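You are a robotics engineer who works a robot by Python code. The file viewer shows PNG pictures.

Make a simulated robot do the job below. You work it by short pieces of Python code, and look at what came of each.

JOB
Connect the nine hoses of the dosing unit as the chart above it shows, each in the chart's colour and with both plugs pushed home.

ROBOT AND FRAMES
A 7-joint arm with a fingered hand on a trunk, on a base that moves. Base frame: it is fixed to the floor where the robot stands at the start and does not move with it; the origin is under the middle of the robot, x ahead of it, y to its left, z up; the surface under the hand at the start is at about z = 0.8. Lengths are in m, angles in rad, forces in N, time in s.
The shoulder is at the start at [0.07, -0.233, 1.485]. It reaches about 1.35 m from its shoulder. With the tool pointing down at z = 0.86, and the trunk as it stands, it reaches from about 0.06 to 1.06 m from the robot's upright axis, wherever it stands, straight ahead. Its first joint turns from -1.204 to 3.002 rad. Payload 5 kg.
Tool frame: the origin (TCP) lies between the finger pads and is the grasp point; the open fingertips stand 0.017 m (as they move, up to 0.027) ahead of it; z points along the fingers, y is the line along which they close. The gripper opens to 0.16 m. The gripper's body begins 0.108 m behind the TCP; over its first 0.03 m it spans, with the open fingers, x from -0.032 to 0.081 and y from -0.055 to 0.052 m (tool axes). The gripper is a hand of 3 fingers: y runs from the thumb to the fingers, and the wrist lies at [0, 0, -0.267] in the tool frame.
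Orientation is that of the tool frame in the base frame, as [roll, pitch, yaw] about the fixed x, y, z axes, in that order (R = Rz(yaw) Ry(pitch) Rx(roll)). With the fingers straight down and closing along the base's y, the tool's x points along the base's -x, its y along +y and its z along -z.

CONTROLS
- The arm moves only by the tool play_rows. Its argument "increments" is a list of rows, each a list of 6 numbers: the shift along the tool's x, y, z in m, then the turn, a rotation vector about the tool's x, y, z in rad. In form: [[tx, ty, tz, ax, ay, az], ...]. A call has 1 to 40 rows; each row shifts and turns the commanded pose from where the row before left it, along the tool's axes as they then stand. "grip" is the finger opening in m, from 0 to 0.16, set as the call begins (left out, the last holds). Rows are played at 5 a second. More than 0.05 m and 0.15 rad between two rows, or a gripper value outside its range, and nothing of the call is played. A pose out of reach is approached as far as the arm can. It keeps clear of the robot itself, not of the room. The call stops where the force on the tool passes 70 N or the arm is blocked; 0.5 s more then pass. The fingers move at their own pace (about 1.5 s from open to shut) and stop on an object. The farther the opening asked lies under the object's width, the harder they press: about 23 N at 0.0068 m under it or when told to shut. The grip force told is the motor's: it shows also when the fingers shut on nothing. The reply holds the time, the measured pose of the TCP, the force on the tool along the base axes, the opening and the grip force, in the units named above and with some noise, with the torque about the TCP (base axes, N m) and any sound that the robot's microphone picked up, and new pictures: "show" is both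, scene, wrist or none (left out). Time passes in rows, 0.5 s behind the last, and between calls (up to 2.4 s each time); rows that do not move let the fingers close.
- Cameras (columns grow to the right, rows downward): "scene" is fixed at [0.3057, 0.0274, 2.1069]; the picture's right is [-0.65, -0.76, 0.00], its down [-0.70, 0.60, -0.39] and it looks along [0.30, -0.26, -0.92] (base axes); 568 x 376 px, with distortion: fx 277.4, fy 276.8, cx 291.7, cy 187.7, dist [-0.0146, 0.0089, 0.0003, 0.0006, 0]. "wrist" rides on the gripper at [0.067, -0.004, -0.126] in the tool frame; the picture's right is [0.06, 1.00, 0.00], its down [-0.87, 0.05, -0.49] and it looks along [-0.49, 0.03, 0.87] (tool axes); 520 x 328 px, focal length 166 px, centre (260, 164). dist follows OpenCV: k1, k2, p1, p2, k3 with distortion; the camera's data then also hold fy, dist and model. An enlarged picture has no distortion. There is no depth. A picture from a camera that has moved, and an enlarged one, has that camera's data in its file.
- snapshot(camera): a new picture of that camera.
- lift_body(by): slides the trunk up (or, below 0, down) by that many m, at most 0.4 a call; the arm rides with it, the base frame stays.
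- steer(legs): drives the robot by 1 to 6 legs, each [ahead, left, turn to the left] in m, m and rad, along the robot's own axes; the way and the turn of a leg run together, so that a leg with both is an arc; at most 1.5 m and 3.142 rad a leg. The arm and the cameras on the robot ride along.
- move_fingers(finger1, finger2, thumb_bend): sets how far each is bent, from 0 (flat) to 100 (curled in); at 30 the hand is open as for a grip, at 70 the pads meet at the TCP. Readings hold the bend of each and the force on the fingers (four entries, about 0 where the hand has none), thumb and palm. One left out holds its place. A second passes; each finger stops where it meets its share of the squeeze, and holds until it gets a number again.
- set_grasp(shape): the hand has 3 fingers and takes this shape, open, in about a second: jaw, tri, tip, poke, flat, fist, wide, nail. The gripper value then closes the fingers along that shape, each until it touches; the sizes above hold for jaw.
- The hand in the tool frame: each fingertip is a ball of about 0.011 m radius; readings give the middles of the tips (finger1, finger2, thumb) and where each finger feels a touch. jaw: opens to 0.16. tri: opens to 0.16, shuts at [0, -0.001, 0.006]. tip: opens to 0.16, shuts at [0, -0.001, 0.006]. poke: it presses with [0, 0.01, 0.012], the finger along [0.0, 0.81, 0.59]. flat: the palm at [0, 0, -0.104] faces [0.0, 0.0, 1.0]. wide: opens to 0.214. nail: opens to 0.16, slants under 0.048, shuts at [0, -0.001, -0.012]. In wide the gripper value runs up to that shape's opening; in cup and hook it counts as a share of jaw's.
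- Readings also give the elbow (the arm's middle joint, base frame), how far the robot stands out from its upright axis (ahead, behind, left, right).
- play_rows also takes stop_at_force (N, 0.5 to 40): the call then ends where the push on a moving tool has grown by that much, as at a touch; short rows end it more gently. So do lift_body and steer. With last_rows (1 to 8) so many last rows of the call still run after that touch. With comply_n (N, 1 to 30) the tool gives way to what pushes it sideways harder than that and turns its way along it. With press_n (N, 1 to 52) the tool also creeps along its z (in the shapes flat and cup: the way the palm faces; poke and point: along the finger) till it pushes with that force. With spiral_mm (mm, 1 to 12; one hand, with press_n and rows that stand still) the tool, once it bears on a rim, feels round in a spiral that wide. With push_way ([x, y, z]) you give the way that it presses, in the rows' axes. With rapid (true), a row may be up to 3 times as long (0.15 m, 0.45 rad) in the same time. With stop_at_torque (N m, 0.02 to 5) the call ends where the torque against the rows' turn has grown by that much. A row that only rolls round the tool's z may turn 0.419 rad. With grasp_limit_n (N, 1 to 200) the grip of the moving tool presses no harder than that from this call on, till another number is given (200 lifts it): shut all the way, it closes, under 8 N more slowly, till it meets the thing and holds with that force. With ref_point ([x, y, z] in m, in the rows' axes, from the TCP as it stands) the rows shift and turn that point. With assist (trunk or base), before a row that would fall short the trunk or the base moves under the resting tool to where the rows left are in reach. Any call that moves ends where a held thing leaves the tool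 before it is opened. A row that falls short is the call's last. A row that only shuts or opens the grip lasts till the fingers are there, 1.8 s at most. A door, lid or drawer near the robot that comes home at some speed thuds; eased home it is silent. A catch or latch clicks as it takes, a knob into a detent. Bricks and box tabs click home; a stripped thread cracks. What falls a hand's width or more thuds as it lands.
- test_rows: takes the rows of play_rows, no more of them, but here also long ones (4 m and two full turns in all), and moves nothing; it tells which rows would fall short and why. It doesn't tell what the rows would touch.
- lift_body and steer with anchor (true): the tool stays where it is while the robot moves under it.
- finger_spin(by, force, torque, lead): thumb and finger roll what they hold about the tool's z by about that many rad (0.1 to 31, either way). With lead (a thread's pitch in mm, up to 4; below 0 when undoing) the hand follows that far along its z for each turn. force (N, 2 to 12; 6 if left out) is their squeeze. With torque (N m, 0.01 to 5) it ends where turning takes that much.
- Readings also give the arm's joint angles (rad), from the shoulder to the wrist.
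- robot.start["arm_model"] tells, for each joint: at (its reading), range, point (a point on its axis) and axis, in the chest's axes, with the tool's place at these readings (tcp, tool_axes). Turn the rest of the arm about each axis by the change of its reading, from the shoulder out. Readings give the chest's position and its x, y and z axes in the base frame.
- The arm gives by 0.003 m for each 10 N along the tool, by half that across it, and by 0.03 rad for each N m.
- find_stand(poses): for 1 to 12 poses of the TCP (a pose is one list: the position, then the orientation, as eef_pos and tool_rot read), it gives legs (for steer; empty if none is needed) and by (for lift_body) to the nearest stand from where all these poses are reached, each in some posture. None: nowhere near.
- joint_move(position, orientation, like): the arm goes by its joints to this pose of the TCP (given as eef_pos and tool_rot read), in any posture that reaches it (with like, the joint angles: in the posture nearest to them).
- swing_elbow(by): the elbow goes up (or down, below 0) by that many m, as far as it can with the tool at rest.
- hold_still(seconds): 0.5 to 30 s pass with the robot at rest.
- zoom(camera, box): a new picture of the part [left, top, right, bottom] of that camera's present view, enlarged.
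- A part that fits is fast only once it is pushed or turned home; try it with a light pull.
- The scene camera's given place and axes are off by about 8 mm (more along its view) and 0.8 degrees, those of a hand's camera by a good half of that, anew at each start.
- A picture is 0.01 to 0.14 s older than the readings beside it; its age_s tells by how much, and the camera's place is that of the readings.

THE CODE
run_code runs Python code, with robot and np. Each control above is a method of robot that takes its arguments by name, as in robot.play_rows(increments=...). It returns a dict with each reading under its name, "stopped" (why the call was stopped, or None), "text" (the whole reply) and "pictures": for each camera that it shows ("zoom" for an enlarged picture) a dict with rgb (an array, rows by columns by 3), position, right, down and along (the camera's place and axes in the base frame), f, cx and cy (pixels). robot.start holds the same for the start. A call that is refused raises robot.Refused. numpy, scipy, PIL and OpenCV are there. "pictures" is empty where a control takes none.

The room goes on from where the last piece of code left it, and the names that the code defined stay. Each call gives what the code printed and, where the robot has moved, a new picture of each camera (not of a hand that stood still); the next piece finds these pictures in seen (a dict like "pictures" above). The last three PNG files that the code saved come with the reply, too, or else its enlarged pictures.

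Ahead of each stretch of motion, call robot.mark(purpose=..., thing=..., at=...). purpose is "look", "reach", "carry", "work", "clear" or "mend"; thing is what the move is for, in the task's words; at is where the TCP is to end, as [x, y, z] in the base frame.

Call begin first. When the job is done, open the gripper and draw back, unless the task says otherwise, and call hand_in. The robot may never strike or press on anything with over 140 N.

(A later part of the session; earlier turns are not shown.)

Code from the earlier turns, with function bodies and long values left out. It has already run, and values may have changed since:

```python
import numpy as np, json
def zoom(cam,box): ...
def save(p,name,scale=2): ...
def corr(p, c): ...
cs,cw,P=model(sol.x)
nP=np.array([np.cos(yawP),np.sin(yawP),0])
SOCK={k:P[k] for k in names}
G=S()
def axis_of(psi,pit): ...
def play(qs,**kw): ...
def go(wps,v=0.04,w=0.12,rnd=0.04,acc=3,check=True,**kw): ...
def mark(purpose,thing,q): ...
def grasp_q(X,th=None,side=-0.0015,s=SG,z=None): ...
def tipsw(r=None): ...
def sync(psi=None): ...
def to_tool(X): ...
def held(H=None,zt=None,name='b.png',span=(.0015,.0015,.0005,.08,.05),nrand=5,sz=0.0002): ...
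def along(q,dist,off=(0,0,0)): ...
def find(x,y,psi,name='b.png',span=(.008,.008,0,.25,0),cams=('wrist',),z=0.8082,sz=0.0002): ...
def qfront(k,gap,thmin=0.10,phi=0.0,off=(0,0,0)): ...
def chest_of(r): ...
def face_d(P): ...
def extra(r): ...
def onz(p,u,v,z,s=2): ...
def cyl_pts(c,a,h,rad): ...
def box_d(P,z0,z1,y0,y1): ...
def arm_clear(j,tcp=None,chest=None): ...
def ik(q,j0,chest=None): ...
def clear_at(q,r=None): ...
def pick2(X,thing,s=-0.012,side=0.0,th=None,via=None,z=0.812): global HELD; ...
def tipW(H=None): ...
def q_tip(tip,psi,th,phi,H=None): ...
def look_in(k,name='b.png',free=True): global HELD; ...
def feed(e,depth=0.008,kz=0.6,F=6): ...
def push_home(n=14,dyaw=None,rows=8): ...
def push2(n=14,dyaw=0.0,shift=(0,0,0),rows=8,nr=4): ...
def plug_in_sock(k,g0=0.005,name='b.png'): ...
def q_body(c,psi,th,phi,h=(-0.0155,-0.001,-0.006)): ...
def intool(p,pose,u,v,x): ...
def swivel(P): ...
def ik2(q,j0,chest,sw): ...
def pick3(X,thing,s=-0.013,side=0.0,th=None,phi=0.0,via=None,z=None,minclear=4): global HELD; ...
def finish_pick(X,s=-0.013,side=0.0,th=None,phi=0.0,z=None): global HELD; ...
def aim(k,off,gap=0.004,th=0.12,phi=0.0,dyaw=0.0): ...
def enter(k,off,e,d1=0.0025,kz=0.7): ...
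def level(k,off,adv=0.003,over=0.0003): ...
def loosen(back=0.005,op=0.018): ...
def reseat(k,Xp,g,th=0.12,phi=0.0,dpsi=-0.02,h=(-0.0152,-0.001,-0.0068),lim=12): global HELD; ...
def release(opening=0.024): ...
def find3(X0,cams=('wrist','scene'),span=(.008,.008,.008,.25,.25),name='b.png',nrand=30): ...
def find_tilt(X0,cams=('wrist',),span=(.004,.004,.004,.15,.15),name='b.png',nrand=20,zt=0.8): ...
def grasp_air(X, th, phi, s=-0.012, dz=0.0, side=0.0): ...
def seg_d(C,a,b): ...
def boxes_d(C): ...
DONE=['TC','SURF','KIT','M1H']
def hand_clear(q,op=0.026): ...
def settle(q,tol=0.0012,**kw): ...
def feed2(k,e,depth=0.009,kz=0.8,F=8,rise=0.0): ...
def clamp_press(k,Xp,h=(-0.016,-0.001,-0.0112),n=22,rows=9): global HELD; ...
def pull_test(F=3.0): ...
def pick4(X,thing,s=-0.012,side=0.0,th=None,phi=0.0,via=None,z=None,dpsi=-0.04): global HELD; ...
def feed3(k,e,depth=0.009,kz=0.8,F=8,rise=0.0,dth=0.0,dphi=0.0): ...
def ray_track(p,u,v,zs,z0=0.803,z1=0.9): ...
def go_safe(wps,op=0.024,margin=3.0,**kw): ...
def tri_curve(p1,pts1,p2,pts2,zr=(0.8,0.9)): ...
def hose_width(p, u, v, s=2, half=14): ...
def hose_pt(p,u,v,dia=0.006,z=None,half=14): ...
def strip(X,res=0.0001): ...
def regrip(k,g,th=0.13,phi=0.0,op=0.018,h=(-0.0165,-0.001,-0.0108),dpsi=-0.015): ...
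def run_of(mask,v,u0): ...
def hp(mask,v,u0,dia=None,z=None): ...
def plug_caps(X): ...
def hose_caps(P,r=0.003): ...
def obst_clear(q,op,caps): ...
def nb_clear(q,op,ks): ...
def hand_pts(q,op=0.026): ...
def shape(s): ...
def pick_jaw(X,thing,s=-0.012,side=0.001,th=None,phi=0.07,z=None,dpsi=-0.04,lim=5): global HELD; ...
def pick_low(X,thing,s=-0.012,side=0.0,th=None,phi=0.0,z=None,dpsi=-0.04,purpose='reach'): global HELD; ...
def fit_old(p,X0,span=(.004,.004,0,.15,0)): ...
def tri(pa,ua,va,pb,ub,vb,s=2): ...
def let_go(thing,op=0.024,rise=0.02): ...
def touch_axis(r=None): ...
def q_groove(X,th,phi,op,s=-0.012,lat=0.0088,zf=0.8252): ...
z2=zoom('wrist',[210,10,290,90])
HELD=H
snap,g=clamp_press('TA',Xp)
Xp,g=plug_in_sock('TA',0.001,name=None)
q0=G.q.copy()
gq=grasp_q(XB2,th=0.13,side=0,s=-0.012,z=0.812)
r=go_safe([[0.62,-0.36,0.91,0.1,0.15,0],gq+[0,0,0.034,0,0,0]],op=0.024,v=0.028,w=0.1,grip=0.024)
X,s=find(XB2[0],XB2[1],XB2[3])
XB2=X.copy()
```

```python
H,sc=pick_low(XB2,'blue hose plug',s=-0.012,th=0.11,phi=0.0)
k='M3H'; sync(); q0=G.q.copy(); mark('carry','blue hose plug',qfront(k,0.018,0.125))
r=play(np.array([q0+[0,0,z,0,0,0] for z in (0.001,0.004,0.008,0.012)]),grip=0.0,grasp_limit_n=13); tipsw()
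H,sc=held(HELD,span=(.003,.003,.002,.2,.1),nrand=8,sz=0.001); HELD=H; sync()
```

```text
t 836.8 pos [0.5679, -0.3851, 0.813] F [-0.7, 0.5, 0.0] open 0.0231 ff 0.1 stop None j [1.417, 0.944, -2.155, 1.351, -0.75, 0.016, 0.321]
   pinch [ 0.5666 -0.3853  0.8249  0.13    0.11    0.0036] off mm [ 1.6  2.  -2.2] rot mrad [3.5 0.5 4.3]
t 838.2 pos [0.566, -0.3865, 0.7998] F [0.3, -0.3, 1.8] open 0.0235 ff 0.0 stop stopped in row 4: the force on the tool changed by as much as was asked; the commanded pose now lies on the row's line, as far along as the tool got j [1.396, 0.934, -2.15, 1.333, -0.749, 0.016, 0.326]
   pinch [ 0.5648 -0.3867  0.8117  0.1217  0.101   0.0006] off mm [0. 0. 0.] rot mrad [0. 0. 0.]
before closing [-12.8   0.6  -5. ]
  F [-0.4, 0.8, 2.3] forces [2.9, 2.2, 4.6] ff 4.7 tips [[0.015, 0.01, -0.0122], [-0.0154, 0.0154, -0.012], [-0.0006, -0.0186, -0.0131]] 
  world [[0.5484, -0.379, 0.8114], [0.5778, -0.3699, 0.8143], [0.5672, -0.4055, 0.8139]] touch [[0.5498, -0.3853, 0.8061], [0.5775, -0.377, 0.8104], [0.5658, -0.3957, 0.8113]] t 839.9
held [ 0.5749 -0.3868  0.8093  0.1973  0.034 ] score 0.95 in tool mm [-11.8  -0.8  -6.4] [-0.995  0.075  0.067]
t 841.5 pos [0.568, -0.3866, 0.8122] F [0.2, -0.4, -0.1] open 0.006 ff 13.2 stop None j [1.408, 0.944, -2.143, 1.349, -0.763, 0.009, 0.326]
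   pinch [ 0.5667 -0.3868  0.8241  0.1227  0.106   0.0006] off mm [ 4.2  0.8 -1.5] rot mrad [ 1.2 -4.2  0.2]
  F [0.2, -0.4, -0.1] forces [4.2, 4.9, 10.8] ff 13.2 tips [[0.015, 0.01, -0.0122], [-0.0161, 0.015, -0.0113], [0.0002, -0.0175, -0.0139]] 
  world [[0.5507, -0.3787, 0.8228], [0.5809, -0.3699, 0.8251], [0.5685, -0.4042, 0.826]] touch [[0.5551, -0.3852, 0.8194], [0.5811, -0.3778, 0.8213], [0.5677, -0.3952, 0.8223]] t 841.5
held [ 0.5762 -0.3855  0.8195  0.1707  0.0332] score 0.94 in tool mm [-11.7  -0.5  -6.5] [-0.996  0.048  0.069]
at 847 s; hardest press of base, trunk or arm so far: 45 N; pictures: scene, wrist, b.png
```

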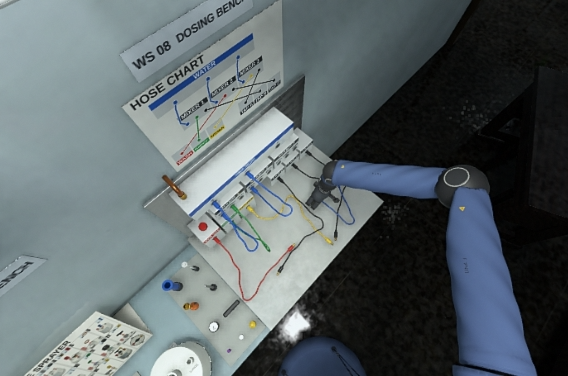

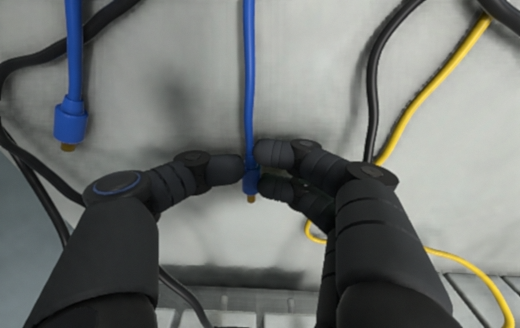

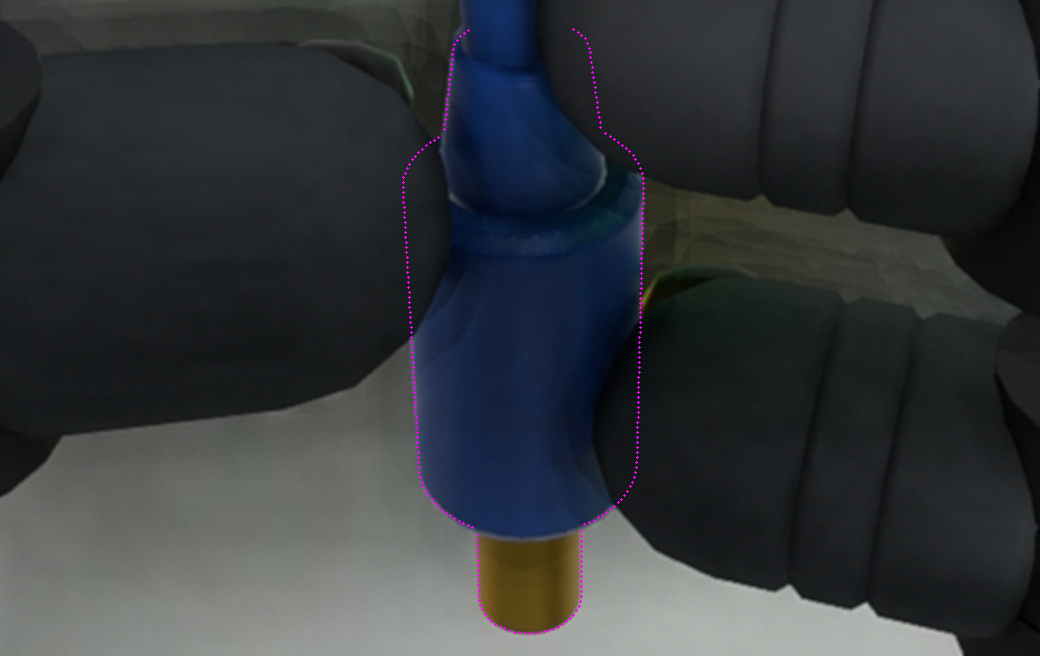

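```python
qf=qfront(k,0.018,0.125)
r=go_safe([[0.575,-0.37,0.94,0.1,0.115,0],[0.62,-0.325,1.03,0.06,0.125,0],along(qf,-0.03,(0,0,0.002)),qf],op=0.008,v=0.024,w=0.1,rnd=0.05,acc=3); tipsw()
OFF,e,inl=look_in(k,free=True)
z1=zoom('scene',[290,150,380,240]); save(z1,'a.png',2)
```

```text
least room unit 28.8 at row 14 of 15
t 854.2 pos [0.6969, -0.31, 1.0194] F [0.3, -0.6, -1.1] open 0.0056 ff 13.1 stop None j [1.642, 0.833, -2.047, 1.323, -1.051, 0.08, 0.469]
   pinch [ 0.6953 -0.3101  1.0313  0.0444  0.133  -0.0016] off mm [-0.5 -1.5  1.5] rot mrad [-1.2 -8.  -3. ]
  F [0.3, -0.6, -1.1] forces [3.6, 4.7, 10.3] ff 13.1 tips [[0.0149, 0.0095, -0.0108], [-0.0151, 0.0143, -0.0126], [0.0002, -0.0175, -0.0139]] 
  world [[0.6803, -0.3012, 1.0281], [0.7095, -0.2951, 1.0339], [0.6956, -0.3276, 1.0332]] touch [[0.6849, -0.3076, 1.0257], [0.7105, -0.3024, 1.0294], [0.6954, -0.3187, 1.0291]] t 854.2
held [ 0.7079 -0.3101  1.0284  0.0737  0.103 ] score 0.87 in tool mm [-11.7  -0.7  -6. ] [-0.999  0.027  0.028]
tip rel socket mm: in -18.6 left -2.2 up 3.9 | yaw -0.021 pitch 0.103
socket seen: left 0.4 up 2.1  r 12.1 inl 0.94
  tip rel SEEN socket: in -18.6 left -2.6 up 1.8
at 859 s; hardest press of base, trunk or arm so far: 45 N; pictures: scene, wrist, b.png, a.png
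```

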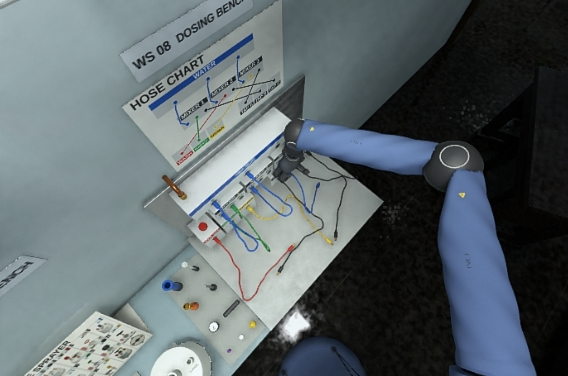

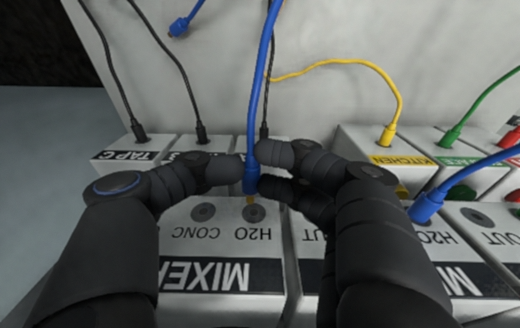

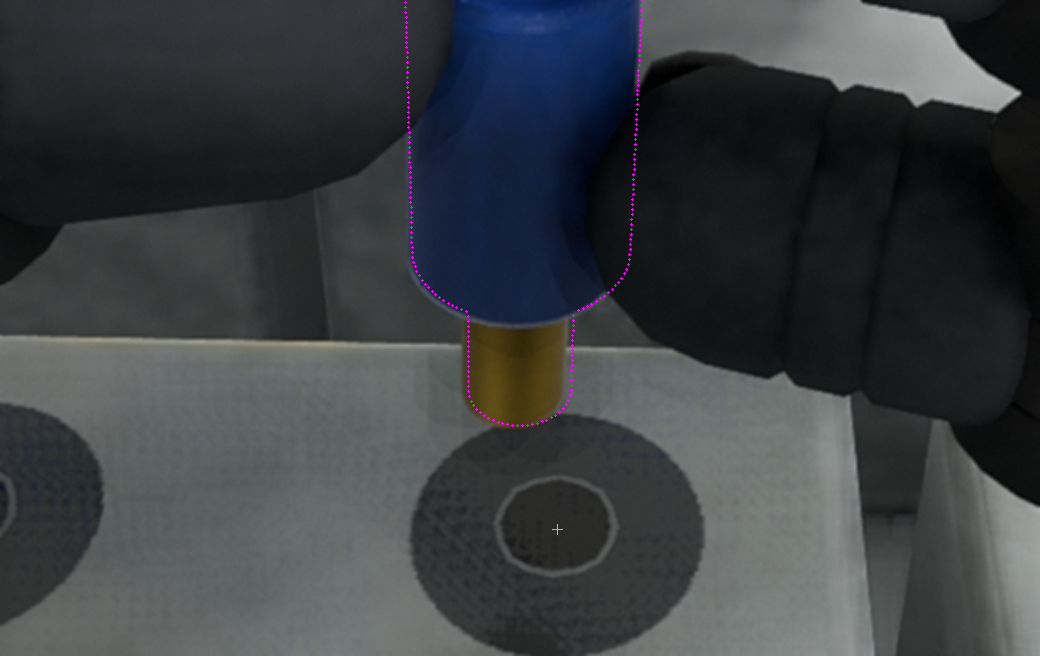

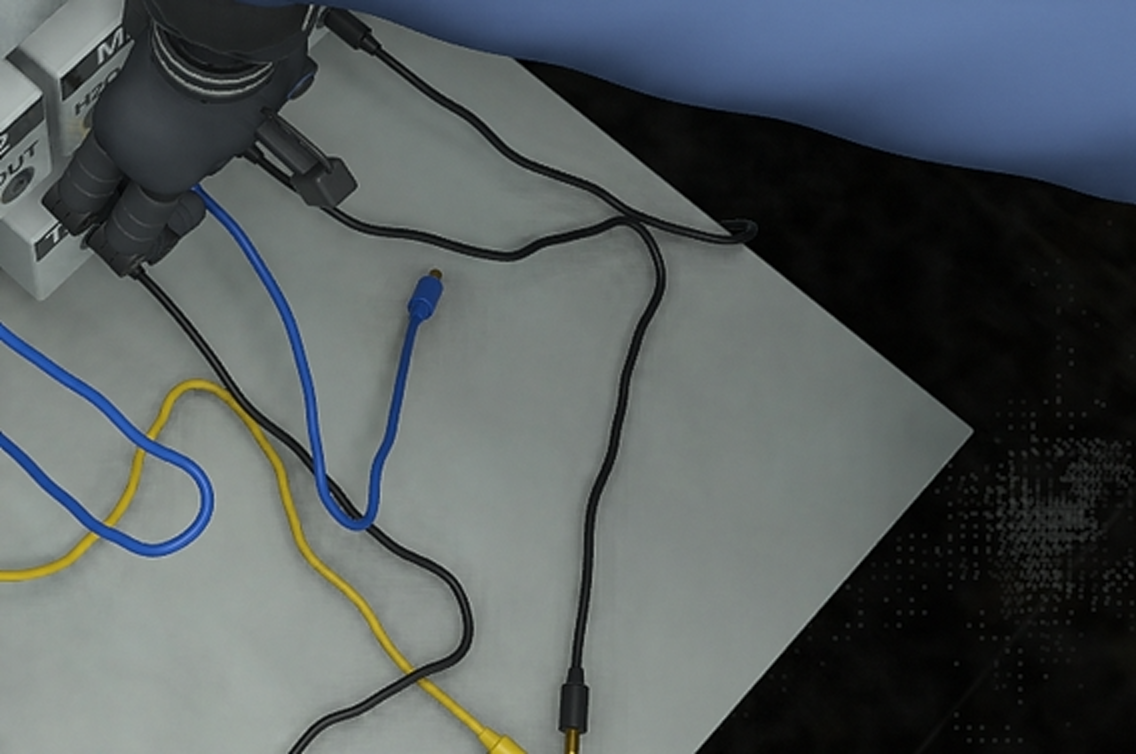

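```python
mark('work','blue hose plug into MIXER 3 H2O',along(G.q,0.03))
OFF,e,inl=aim(k,OFF,0.005,0.125,0.0,dyaw=-0.015)
```

```text
aim [ 0.7087 -0.3064  1.0313  0.0527  0.125   0.    ] plug pitch 0.097 {'j5': np.float64(120.1), 'fore': np.float64(135.5), 'l56': np.float64(64.9), 'j6': np.float64(23.9), 'l7': np.float64(3.6)}
t 860.0 pos [0.7085, -0.3057, 1.0164] F [-0.1, 0.1, -0.4] open 0.0056 ff 5.0 stop None j [1.634, 0.806, -2.042, 1.278, -1.052, 0.106, 0.449]
   pinch [ 0.707  -0.3059  1.0283  0.0545  0.124   0.0075] off mm [-1.7  0.6 -3. ] rot mrad [7.5 1.4 1.9]
held [ 0.7208 -0.3055  1.0253  0.0709  0.1106] score 0.93 in tool mm [-12.3  -0.8  -5.4] [-1.     0.015  0.015]
tip rel socket mm: in -5.3 left 1.1 up 1.0 | yaw -0.024 pitch 0.111
socket seen: left 0.7 up 1.2  r 12.1 inl 0.93
  tip rel SEEN socket: in -5.3 left 0.3 up -0.2
at 860 s; hardest press of base, trunk or arm so far: 45 N; pictures: scene, wrist, b.png
```

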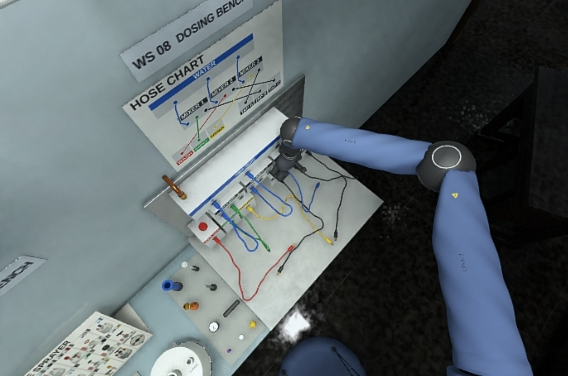

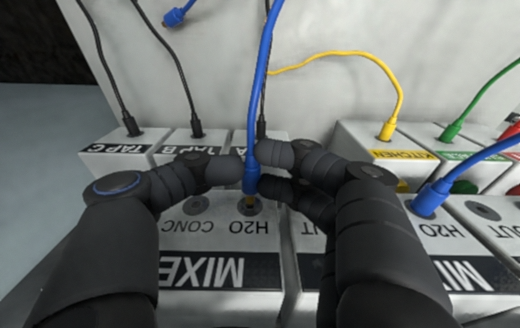

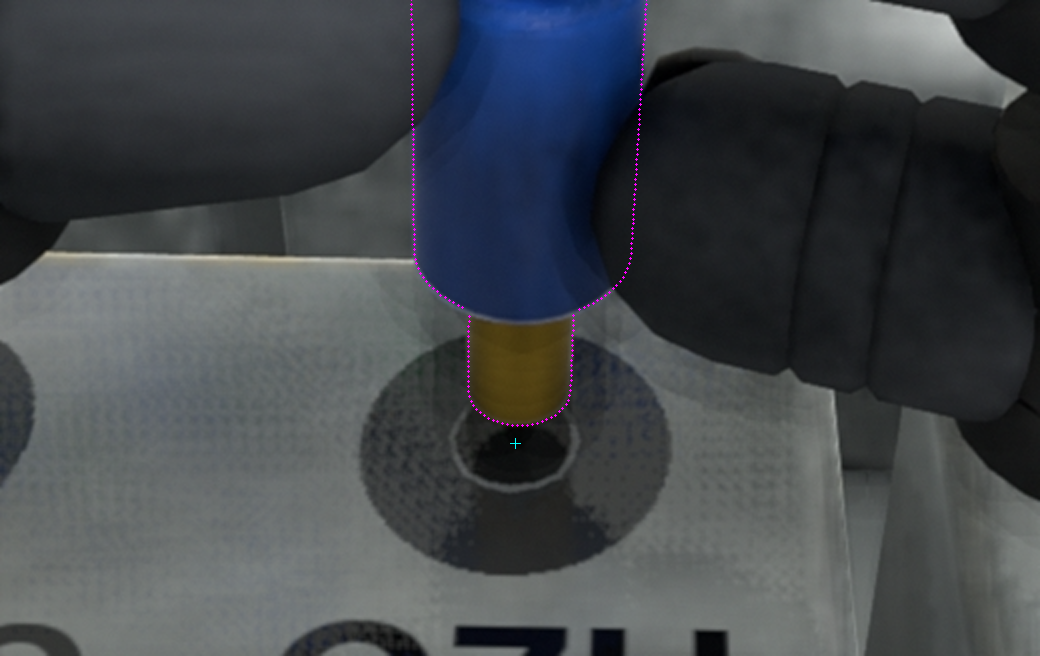

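```python
d=feed3(k,e,depth=0.008,kz=0.8,F=7,rise=0.003)
Xp,g=plug_in_sock(k,max(0.002,0.014-d)); touch_axis()
```

```text
t 862.4 pos [0.7221, -0.3061, 1.0178] F [-2.0, 0.0, -0.4] open 0.0055 ff 5.2 stop stopped in row 7: the force on the tool changed by as much as was asked; the commanded pose now lies on the row's line, as far along as the tool got j [1.627, 0.784, -2.039, 1.234, -1.058, 0.122, 0.431]
   pinch [ 0.7206 -0.3062  1.0297  0.0539  0.125   0.0026] off mm [0. 0. 0.] rot mrad [0. 0. 0.]
  F [-2.0, 0.0, -0.4] forces [2.5, 3.6, 7.0] ff 5.2 tips [[0.0149, 0.0095, -0.0108], [-0.0151, 0.0143, -0.0126], [0.0002, -0.0175, -0.0139]] 
  world [[0.7055, -0.2975, 1.0267], [0.7347, -0.2911, 1.0322], [0.7211, -0.3237, 1.0315]] touch [[0.7093, -0.3043, 1.0246], [0.7352, -0.2986, 1.0276], [0.7216, -0.3145, 1.026]] t 862.4
fed: tip in 7.1 left -0.7 up 1.1
M3H gap 5.9 mm yaw -0.002 pitch 0.067 score 0.83 in tool [-13.1  -0.6  -4.7] [-0.998  0.039  0.058]
touch (in,up) mm [(-43.6, -0.8), (-17.3, 2.2), (-32.3, 0.7)]
at 862 s; hardest press of base, trunk or arm so far: 45 N; pictures: scene, wrist, b.png
```

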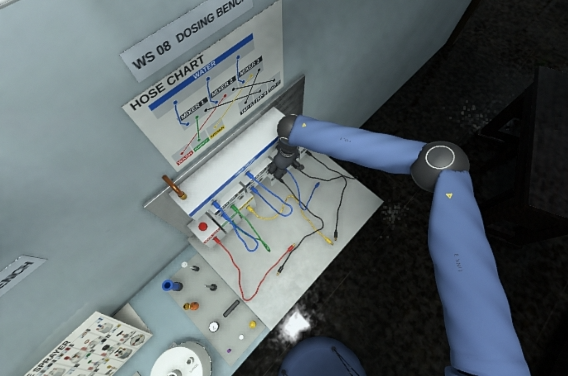

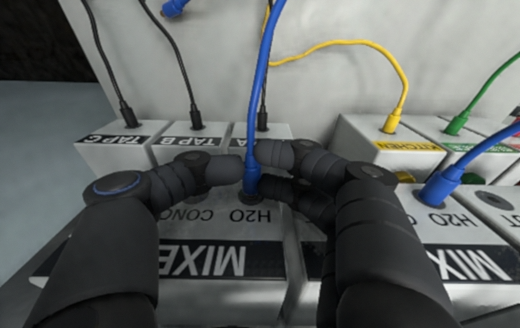

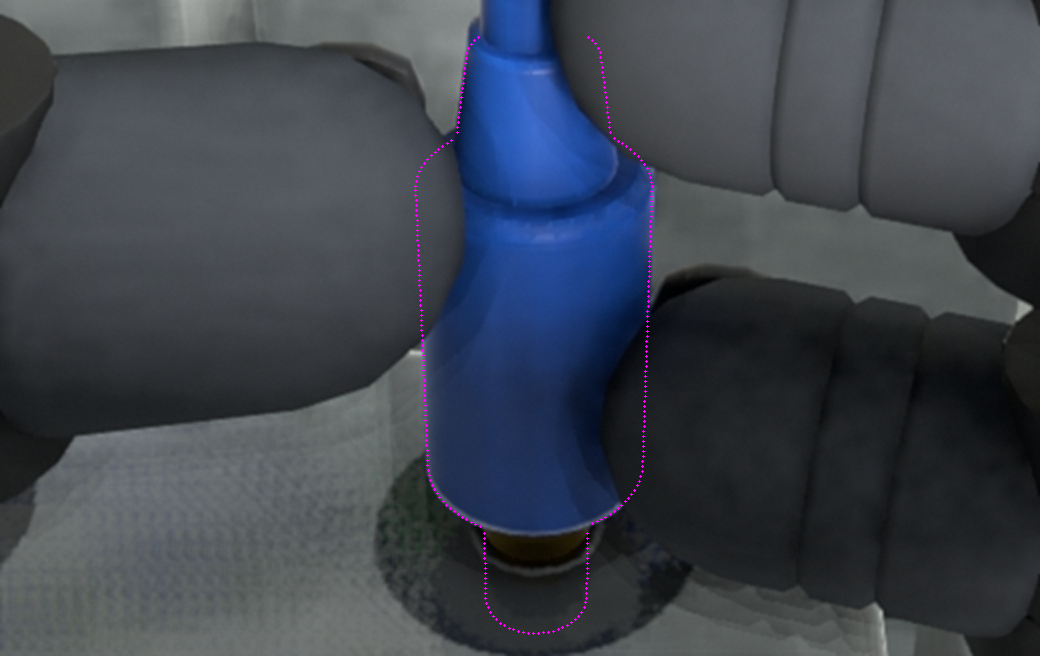

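```python
Xp,g=regrip(k,g,th=0.14,phi=0.0,dpsi=-0.08)
assert g<0.009
snap,g=clamp_press(k,Xp); print(snap,g)
```

```text
regrip [ 0.7176 -0.3052  1.0262  0.0152  0.14    0.    ] room at home {'j6': 21.8, 'l7': 9.1, 'unit': -0.2}
t 864.5 pos [0.7205, -0.3041, 1.0116] F [0.2, -0.3, -0.3] open 0.0174 ff 0.0 stop None j [1.618, 0.791, -2.03, 1.257, -1.051, 0.082, 0.487]
   pinch [ 0.7188 -0.304   1.0235  0.0117  0.138  -0.0065] off mm [ 1.9  1.2 -2.7] rot mrad [-6.6  1.9 -3.6]
M3H gap 5.8 mm yaw -0.008 pitch 0.084 score 0.92 in tool [-16.5  -1.3 -10.4] [-0.996  0.076  0.053]
adjust [-0. -0.  0.]
  F [0.2, -0.2, 0.0] forces [0.4, 6.7, 10.5] ff 14.1 tips [[0.0155, 0.0094, -0.0118], [-0.015, 0.016, -0.0112], [0.0, -0.0171, -0.0125]] 
  world [[0.7031, -0.2951, 1.0213], [0.7333, -0.2882, 1.0249], [0.7187, -0.3214, 1.0243]] touch [[0.7105, -0.3029, 1.023], [0.7349, -0.2964, 1.0243], [0.7225, -0.3134, 1.0251]] t 866.8
press went in 6.7 left -0.3 up -0.5 | stop: None [-14.76, -1.18, 1.45] [0.02, -0.33, 0.14] [ 0.724 -0.304  1.025  0.013  0.142 -0.007]
   >> ['heard: snap']
  F [-25.9, -2.4, 3.7] forces [3.8, 16.0, 25.4] ff 20.4 tips [[0.0147, 0.0081, -0.0133], [-0.0153, 0.0144, -0.0117], [-0.0001, -0.0177, -0.0135]] 
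  world [[0.7112, -0.2967, 1.0227], [0.741, -0.2901, 1.0253], [0.7261, -0.3223, 1.0252]] touch [[0.7167, -0.3025, 1.023], [0.7425, -0.2962, 1.0254], [0.7289, -0.3137, 1.0247]] t 869.4
M3H gap -0.2 mm yaw -0.019 pitch 0.084 score 0.95 in tool [-16.3  -0.3 -11. ] [-0.996  0.063  0.057]
True -0.00017468108223214803
at 870 s; hardest press of base, trunk or arm so far: 45 N; pictures: scene, wrist, b.png
```

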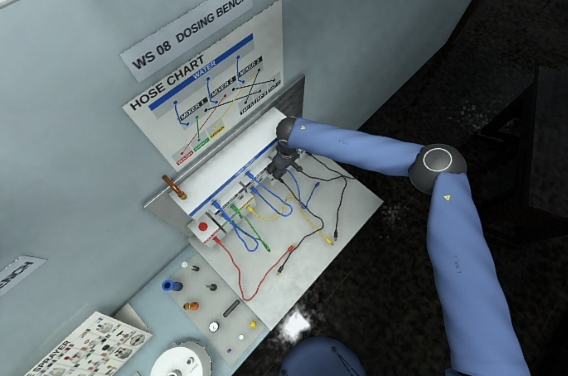

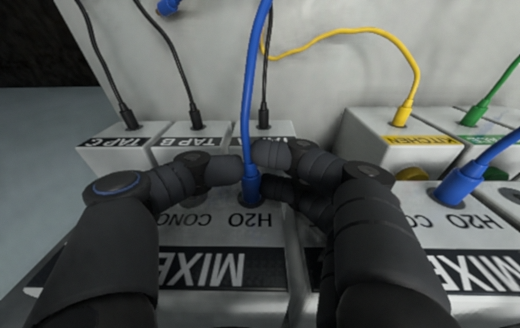

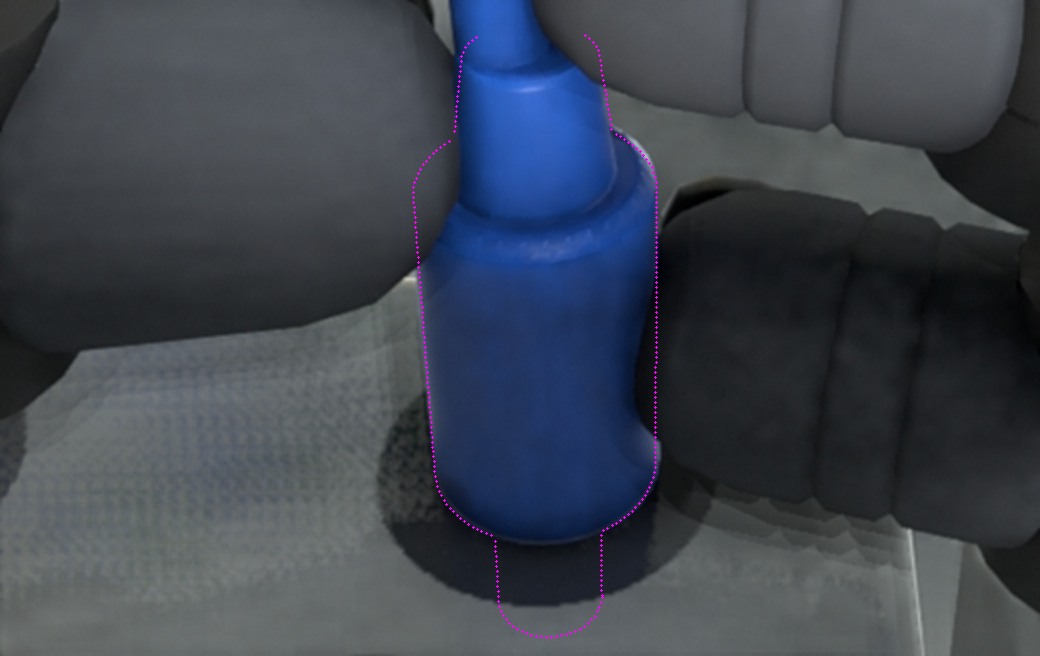

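```python
pull_test(7.0); Xp,g=plug_in_sock(k,0.001,name=None)
assert g<0.0012
DONE.append(k); sync(); q0=G.q.copy()
mark('clear','blue hose plug in MIXER 3 H2O',along(q0,-0.03,(0,0,0.035))); release(0.022)
r=go([along(q0,-0.004,(0,0,0.012)),along(q0,-0.025,(0,-0.005,0.036))],v=0.015,rnd=0.01,acc=2,check=False); extra(r)
z1=zoom('scene',[295,165,345,215]); save(z1,'a.png',2); z2=zoom('wrist',[120,0,260,110]); save(z2,'b.png',2)
```

```text
pull: hand moved 1.2 mm, pull 7.2 N [ 7.45 -1.98  0.29]
M3H gap 1.6 mm yaw -0.099 pitch 0.016 score 0.56 in tool [-16.   -2.1 -11.4] [-0.992 -0.015  0.124]
Traceback (most recent call last):
  File "code310", line 2, in <module>
    assert g<0.0012
           ^^^^^^^^
AssertionError
at 871 s; hardest press of base, trunk or arm so far: 45 N; pictures: scene, wrist, 2703_zoom.png
```

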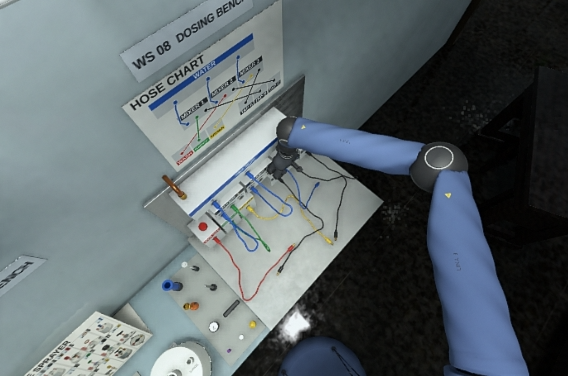

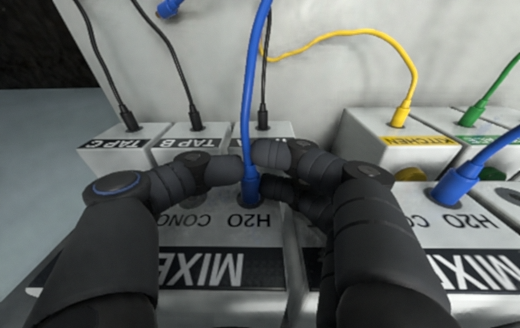

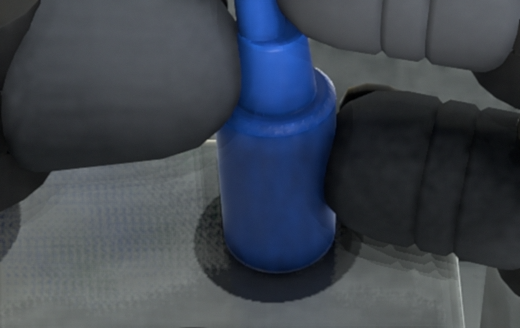

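```python
Xp,g=plug_in_sock(k,0.0,name='b.png'); Xp,g=plug_in_sock(k,0.002,name='c.png')
```

```text
M3H gap -0.7 mm yaw -0.046 pitch 0.031 score 0.80 in tool [-18.   -0.7 -10.7] [-0.993  0.038  0.109]
M3H gap -0.1 mm yaw -0.057 pitch -0.018 score 0.80 in tool [-17.5  -0.6 -11.6] [-0.987  0.028  0.158]
at 871 s; hardest press of base, trunk or arm so far: 45 N; pictures: b.png, c.png
```

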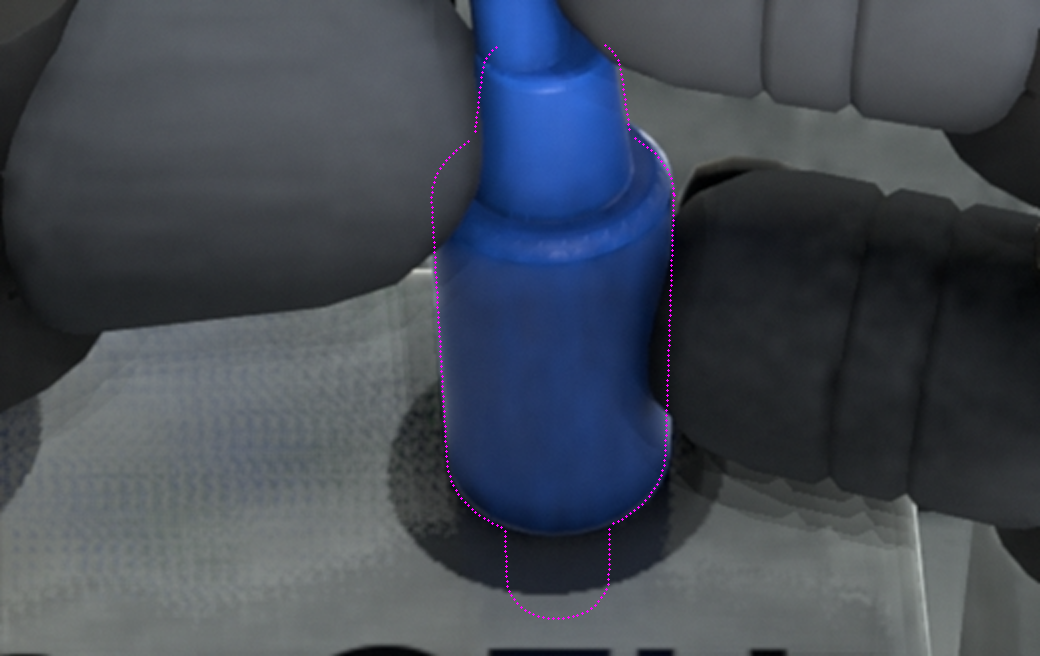

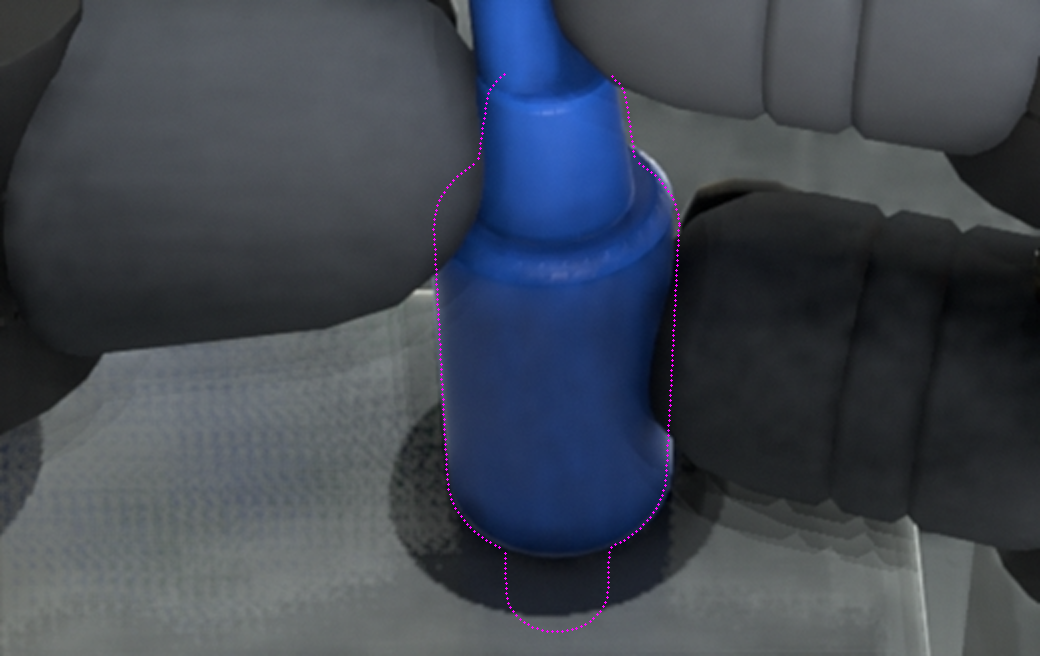

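```python
DONE.append(k); sync(); q0=G.q.copy()
mark('clear','blue hose plug in MIXER 3 H2O',along(q0,-0.03,(0,0,0.035))); release(0.022)
r=go([along(q0,-0.004,(0,0,0.012)),along(q0,-0.025,(0,-0.005,0.036))],v=0.015,rnd=0.01,acc=2,check=False); extra(r)
z1=zoom('scene',[295,165,345,215]); save(z1,'a.png',2); z2=zoom('wrist',[120,0,260,110]); save(z2,'b.png',2)
```

```text
t 874.1 pos [0.6981, -0.3116, 1.0439] F [-0.6, 1.1, -0.3] open 0.0221 ff 0.0 stop None j [1.656, 0.848, -2.005, 1.344, -1.1, 0.058, 0.499]
   pinch [ 0.6964 -0.3115  1.0558  0.0107  0.138  -0.0065] off mm [-1.2 -1.6 -5.7] rot mrad [-2.7  2.  -0.3]
at 874 s; hardest press of base, trunk or arm so far: 45 N; pictures: scene, wrist, a.png, b.png
```

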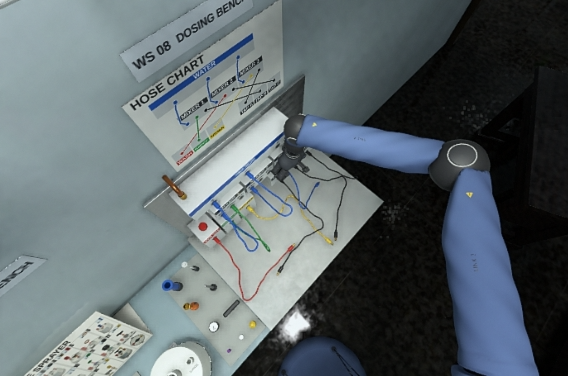

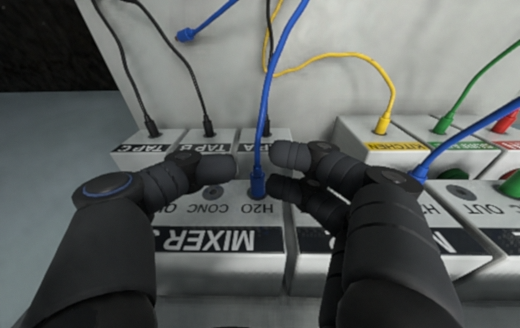

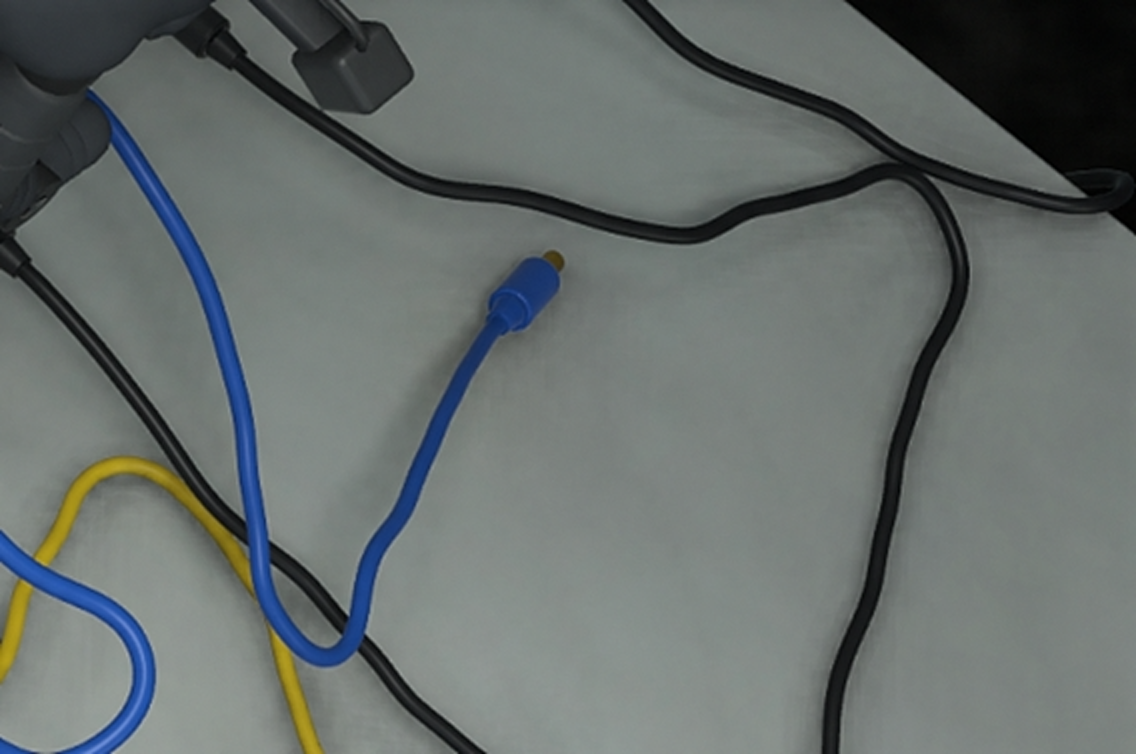

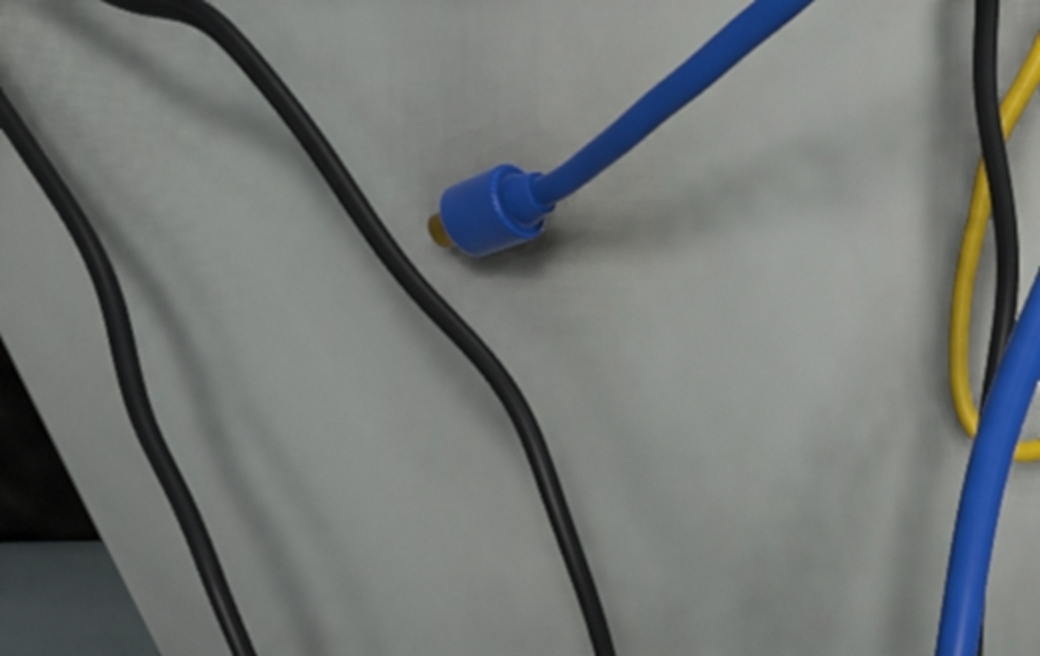

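```python
a=corr(z1,cs); b=corr(z2,cw)
T,e1=tri(a,554,260,b,437,231); C,e2=tri(a,497,324,b,545,188); print(T.round(4),e1,C.round(4),e2)
d=T-C; X0=np.r_[(T+C)/2-d/np.linalg.norm(d)*0.001,np.arctan2(d[1],d[0]),np.arcsin(d[2]/np.linalg.norm(d))]; print(X0.round(3))
XB,s=find_tilt(X0,cams=('wrist','scene'),name='b.png')
for (u,v,u2,v2) in [(425,185,515,400),(690,235,205,10),(540,200,400,260)]: print(tri(a,u,v,b,u2,v2))
```

```text
[ 0.6289 -0.46    0.7993] 0.00014031687156960403 [ 0.6164 -0.4171  0.8313] 0.001375542636299539
[ 0.622 -0.438  0.816 -1.288 -0.622]
plug [ 0.6228 -0.4363  0.8172 -1.2941 -0.5743] score 0.67 tip [ 0.629  -0.4579  0.8026]
(array([ 0.6618, -0.4242,  0.8562]), np.float64(0.001360416901431431))
(array([ 0.5913, -0.4769,  0.8591]), np.float64(0.0005514701876447521))
(array([ 0.634 , -0.4503,  0.8511]), np.float64(0.002877794180339451))
at 874 s; hardest press of base, trunk or arm so far: 45 N; pictures: b.png
```

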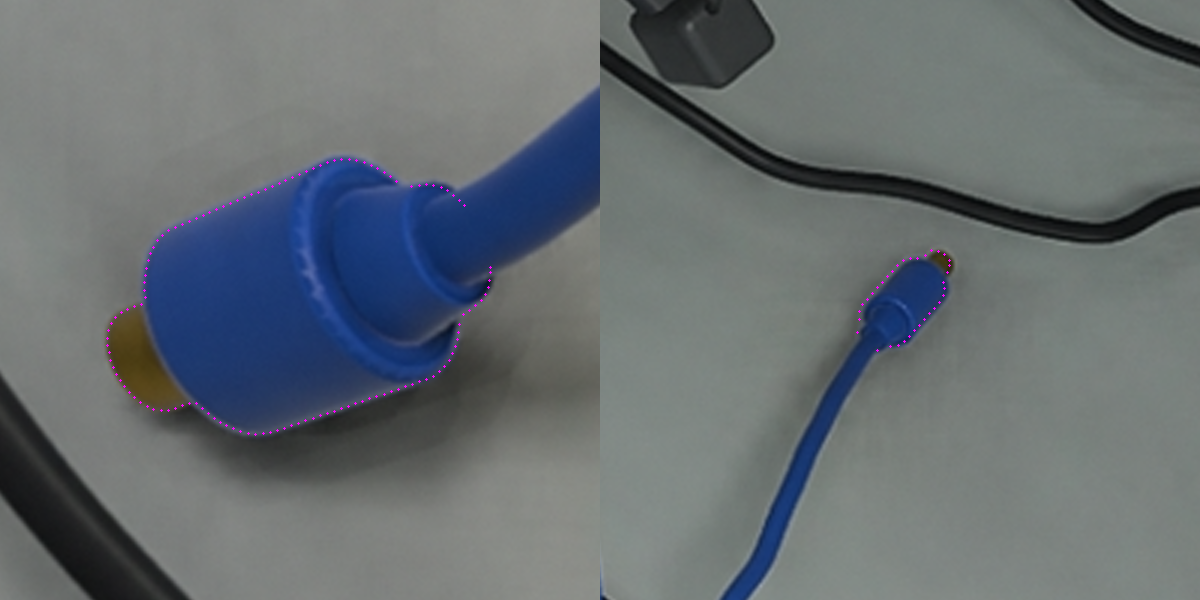

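```python
def curve3(pa,A,pb,B,s=2):
    B=np.array(B,float); Bd=np.vstack([np.linspace(p,q,25) for p,q in zip(B[:-1],B[1:])]); out=[]
    for u,v in A:
        res=[tri(pa,u,v,pb,x,y,s) for x,y in Bd]; P,e=min(res,key=lambda t:t[1]); out.append(P); print(P.round(3),round(e*1000,1))
    return np.array(out)
w=robot.snapshot(camera='wrist')['pictures']['wrist']
K3P=curve3(a,[(330,127),(425,185),(540,200),(620,228),(690,235),(750,208)],b,[(640,760),(603,650),(560,520),(515,400),(470,335),(400,260),(300,120),(205,10),(110,-3),(0,-40)])
K3P=np.vstack([SOCK['TB']-nP*0.035,K3P])
z3=zoom('wrist',[170,0,350,170]); save(z3,'c.png',2)
```

```text
[ 0.679 -0.394  0.915] 0.1
[ 0.655 -0.417  0.879] 0.1
[ 0.619 -0.428  0.912] 0.1
[ 0.608 -0.462  0.859] 0.0
[ 0.591 -0.477  0.86 ] 0.1
[ 0.353 -0.062  1.888] 0.1
at 874 s; hardest press of base, trunk or arm so far: 45 N; pictures: c.png
```

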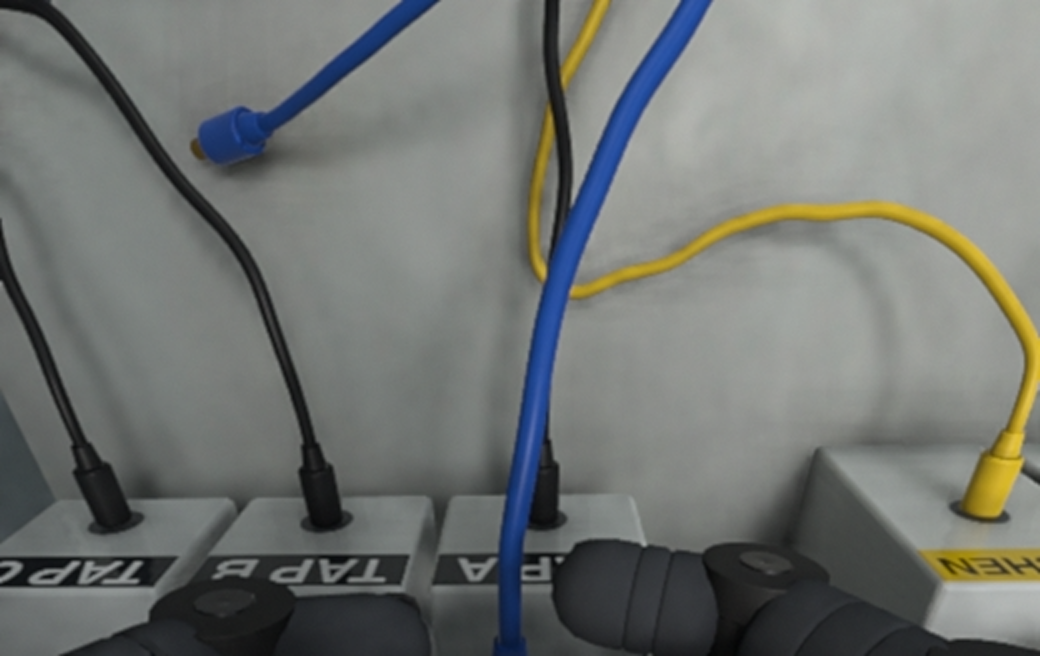

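```python
K3P=np.array([SOCK['TB']-nP*0.035,[0.69,-0.409,0.873],[0.662,-0.424,0.857],[0.634,-0.45,0.853],[0.591,-0.477,0.857]])
gq=grasp_air(XB,th=-0.45,phi=0.0,s=-0.0115,dz=0.0015); print(gq.round(3))
aH=axis_of(XB[3],0); hv=gq+np.r_[-aH*0.035+[0,0,0.065],0,0,0]
for t in (0,0.01,0.02,0.03,0.04,0.05):
    q=gq+np.r_[-axis_of(XB[3],XB[4])*t,0,0,0]; print(t,np.round(np.array(obst_clear(q,0.022,hose_caps(K3P)))*1000,1),hand_clear(q,0.022))
print('hover',np.round(np.array(obst_clear(hv,0.022,hose_caps(K3P)))*1000,1))
mark('reach','blue hose second plug',gq)
r=go_safe([[0.665,-0.36,1.075,-0.25,0.08,0],[0.625,-0.405,1.0,-1.0,-0.25,0],hv],op=0.024,v=0.026,w=0.11,rnd=0.04,grip=0.024)
XB,s=find_tilt(XB,cams=('wrist',),name='b.png')
```

```text
[ 0.62  -0.428  0.825 -1.294 -0.45   0.   ]
0 [-13.    6.8] {'unit': 57.8, 'table': 6.8, 'rods': 631.3, 'plug TB': 27.7}
0.01 [-10.   12.2] {'unit': 59.0, 'table': 12.2, 'rods': 623.3, 'plug TB': 25.7}
0.02 [-5.2 17.6] {'unit': 60.5, 'table': 17.6, 'rods': 615.3, 'plug TB': 26.0}
0.03 [-14.   23.1] {'unit': 62.0, 'table': 23.1, 'rods': 607.2, 'plug TB': 26.9}
0.04 [-8.3 28.5] {'unit': 63.5, 'table': 28.5, 'rods': 599.2, 'plug TB': 24.9}
0.05 [ 0.  33.9] {'unit': 65.0, 'table': 33.9, 'rods': 591.3, 'plug TB': 25.2}
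hover [19.6 71.8]
least room plug M3H 25.1 at row 0 of 16
t 877.8 pos [0.6089, -0.3897, 0.8739] F [-0.4, 0.6, 0.6] open 0.0233 ff 0.0 stop None j [1.288, 0.778, -1.868, 0.733, -1.203, 0.646, 1.272]
   pinch [ 0.6103 -0.3947  0.8847 -1.2927 -0.449   0.0023] off mm [-0.5 -0.8 -5.1] rot mrad [-0.3 -2.5  1.4]
plug [ 0.622  -0.435   0.8175 -1.2927 -0.5809] score 0.90 tip [ 0.6282 -0.4565  0.8028]
at 878 s; hardest press of base, trunk or arm so far: 45 N; pictures: scene, wrist, b.png
```

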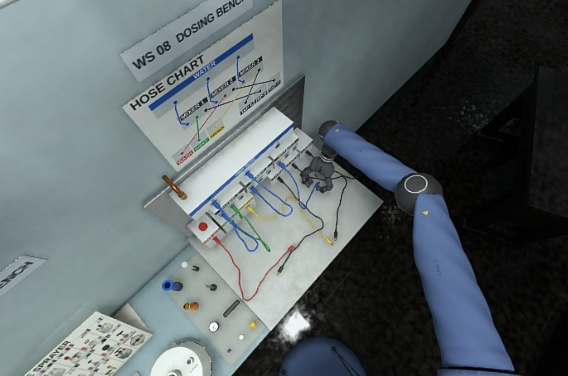

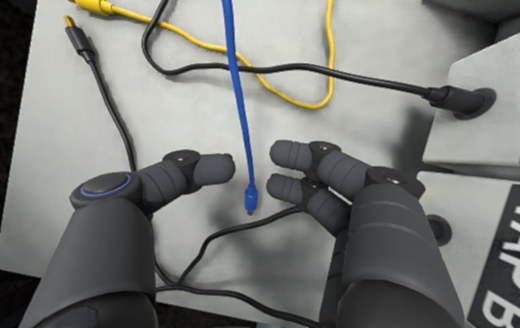

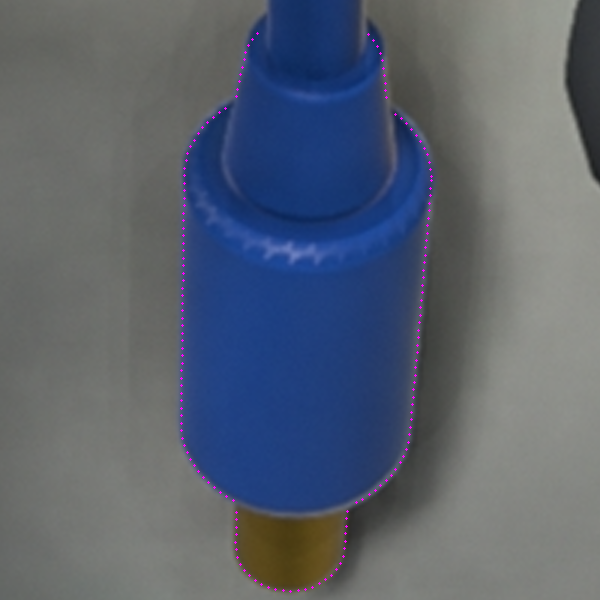

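```python
z4=zoom('wrist',[170,170,350,300]); save(z4,'c.png',2)
```

```text
at 878 s; hardest press of base, trunk or arm so far: 45 N; pictures: c.png
```

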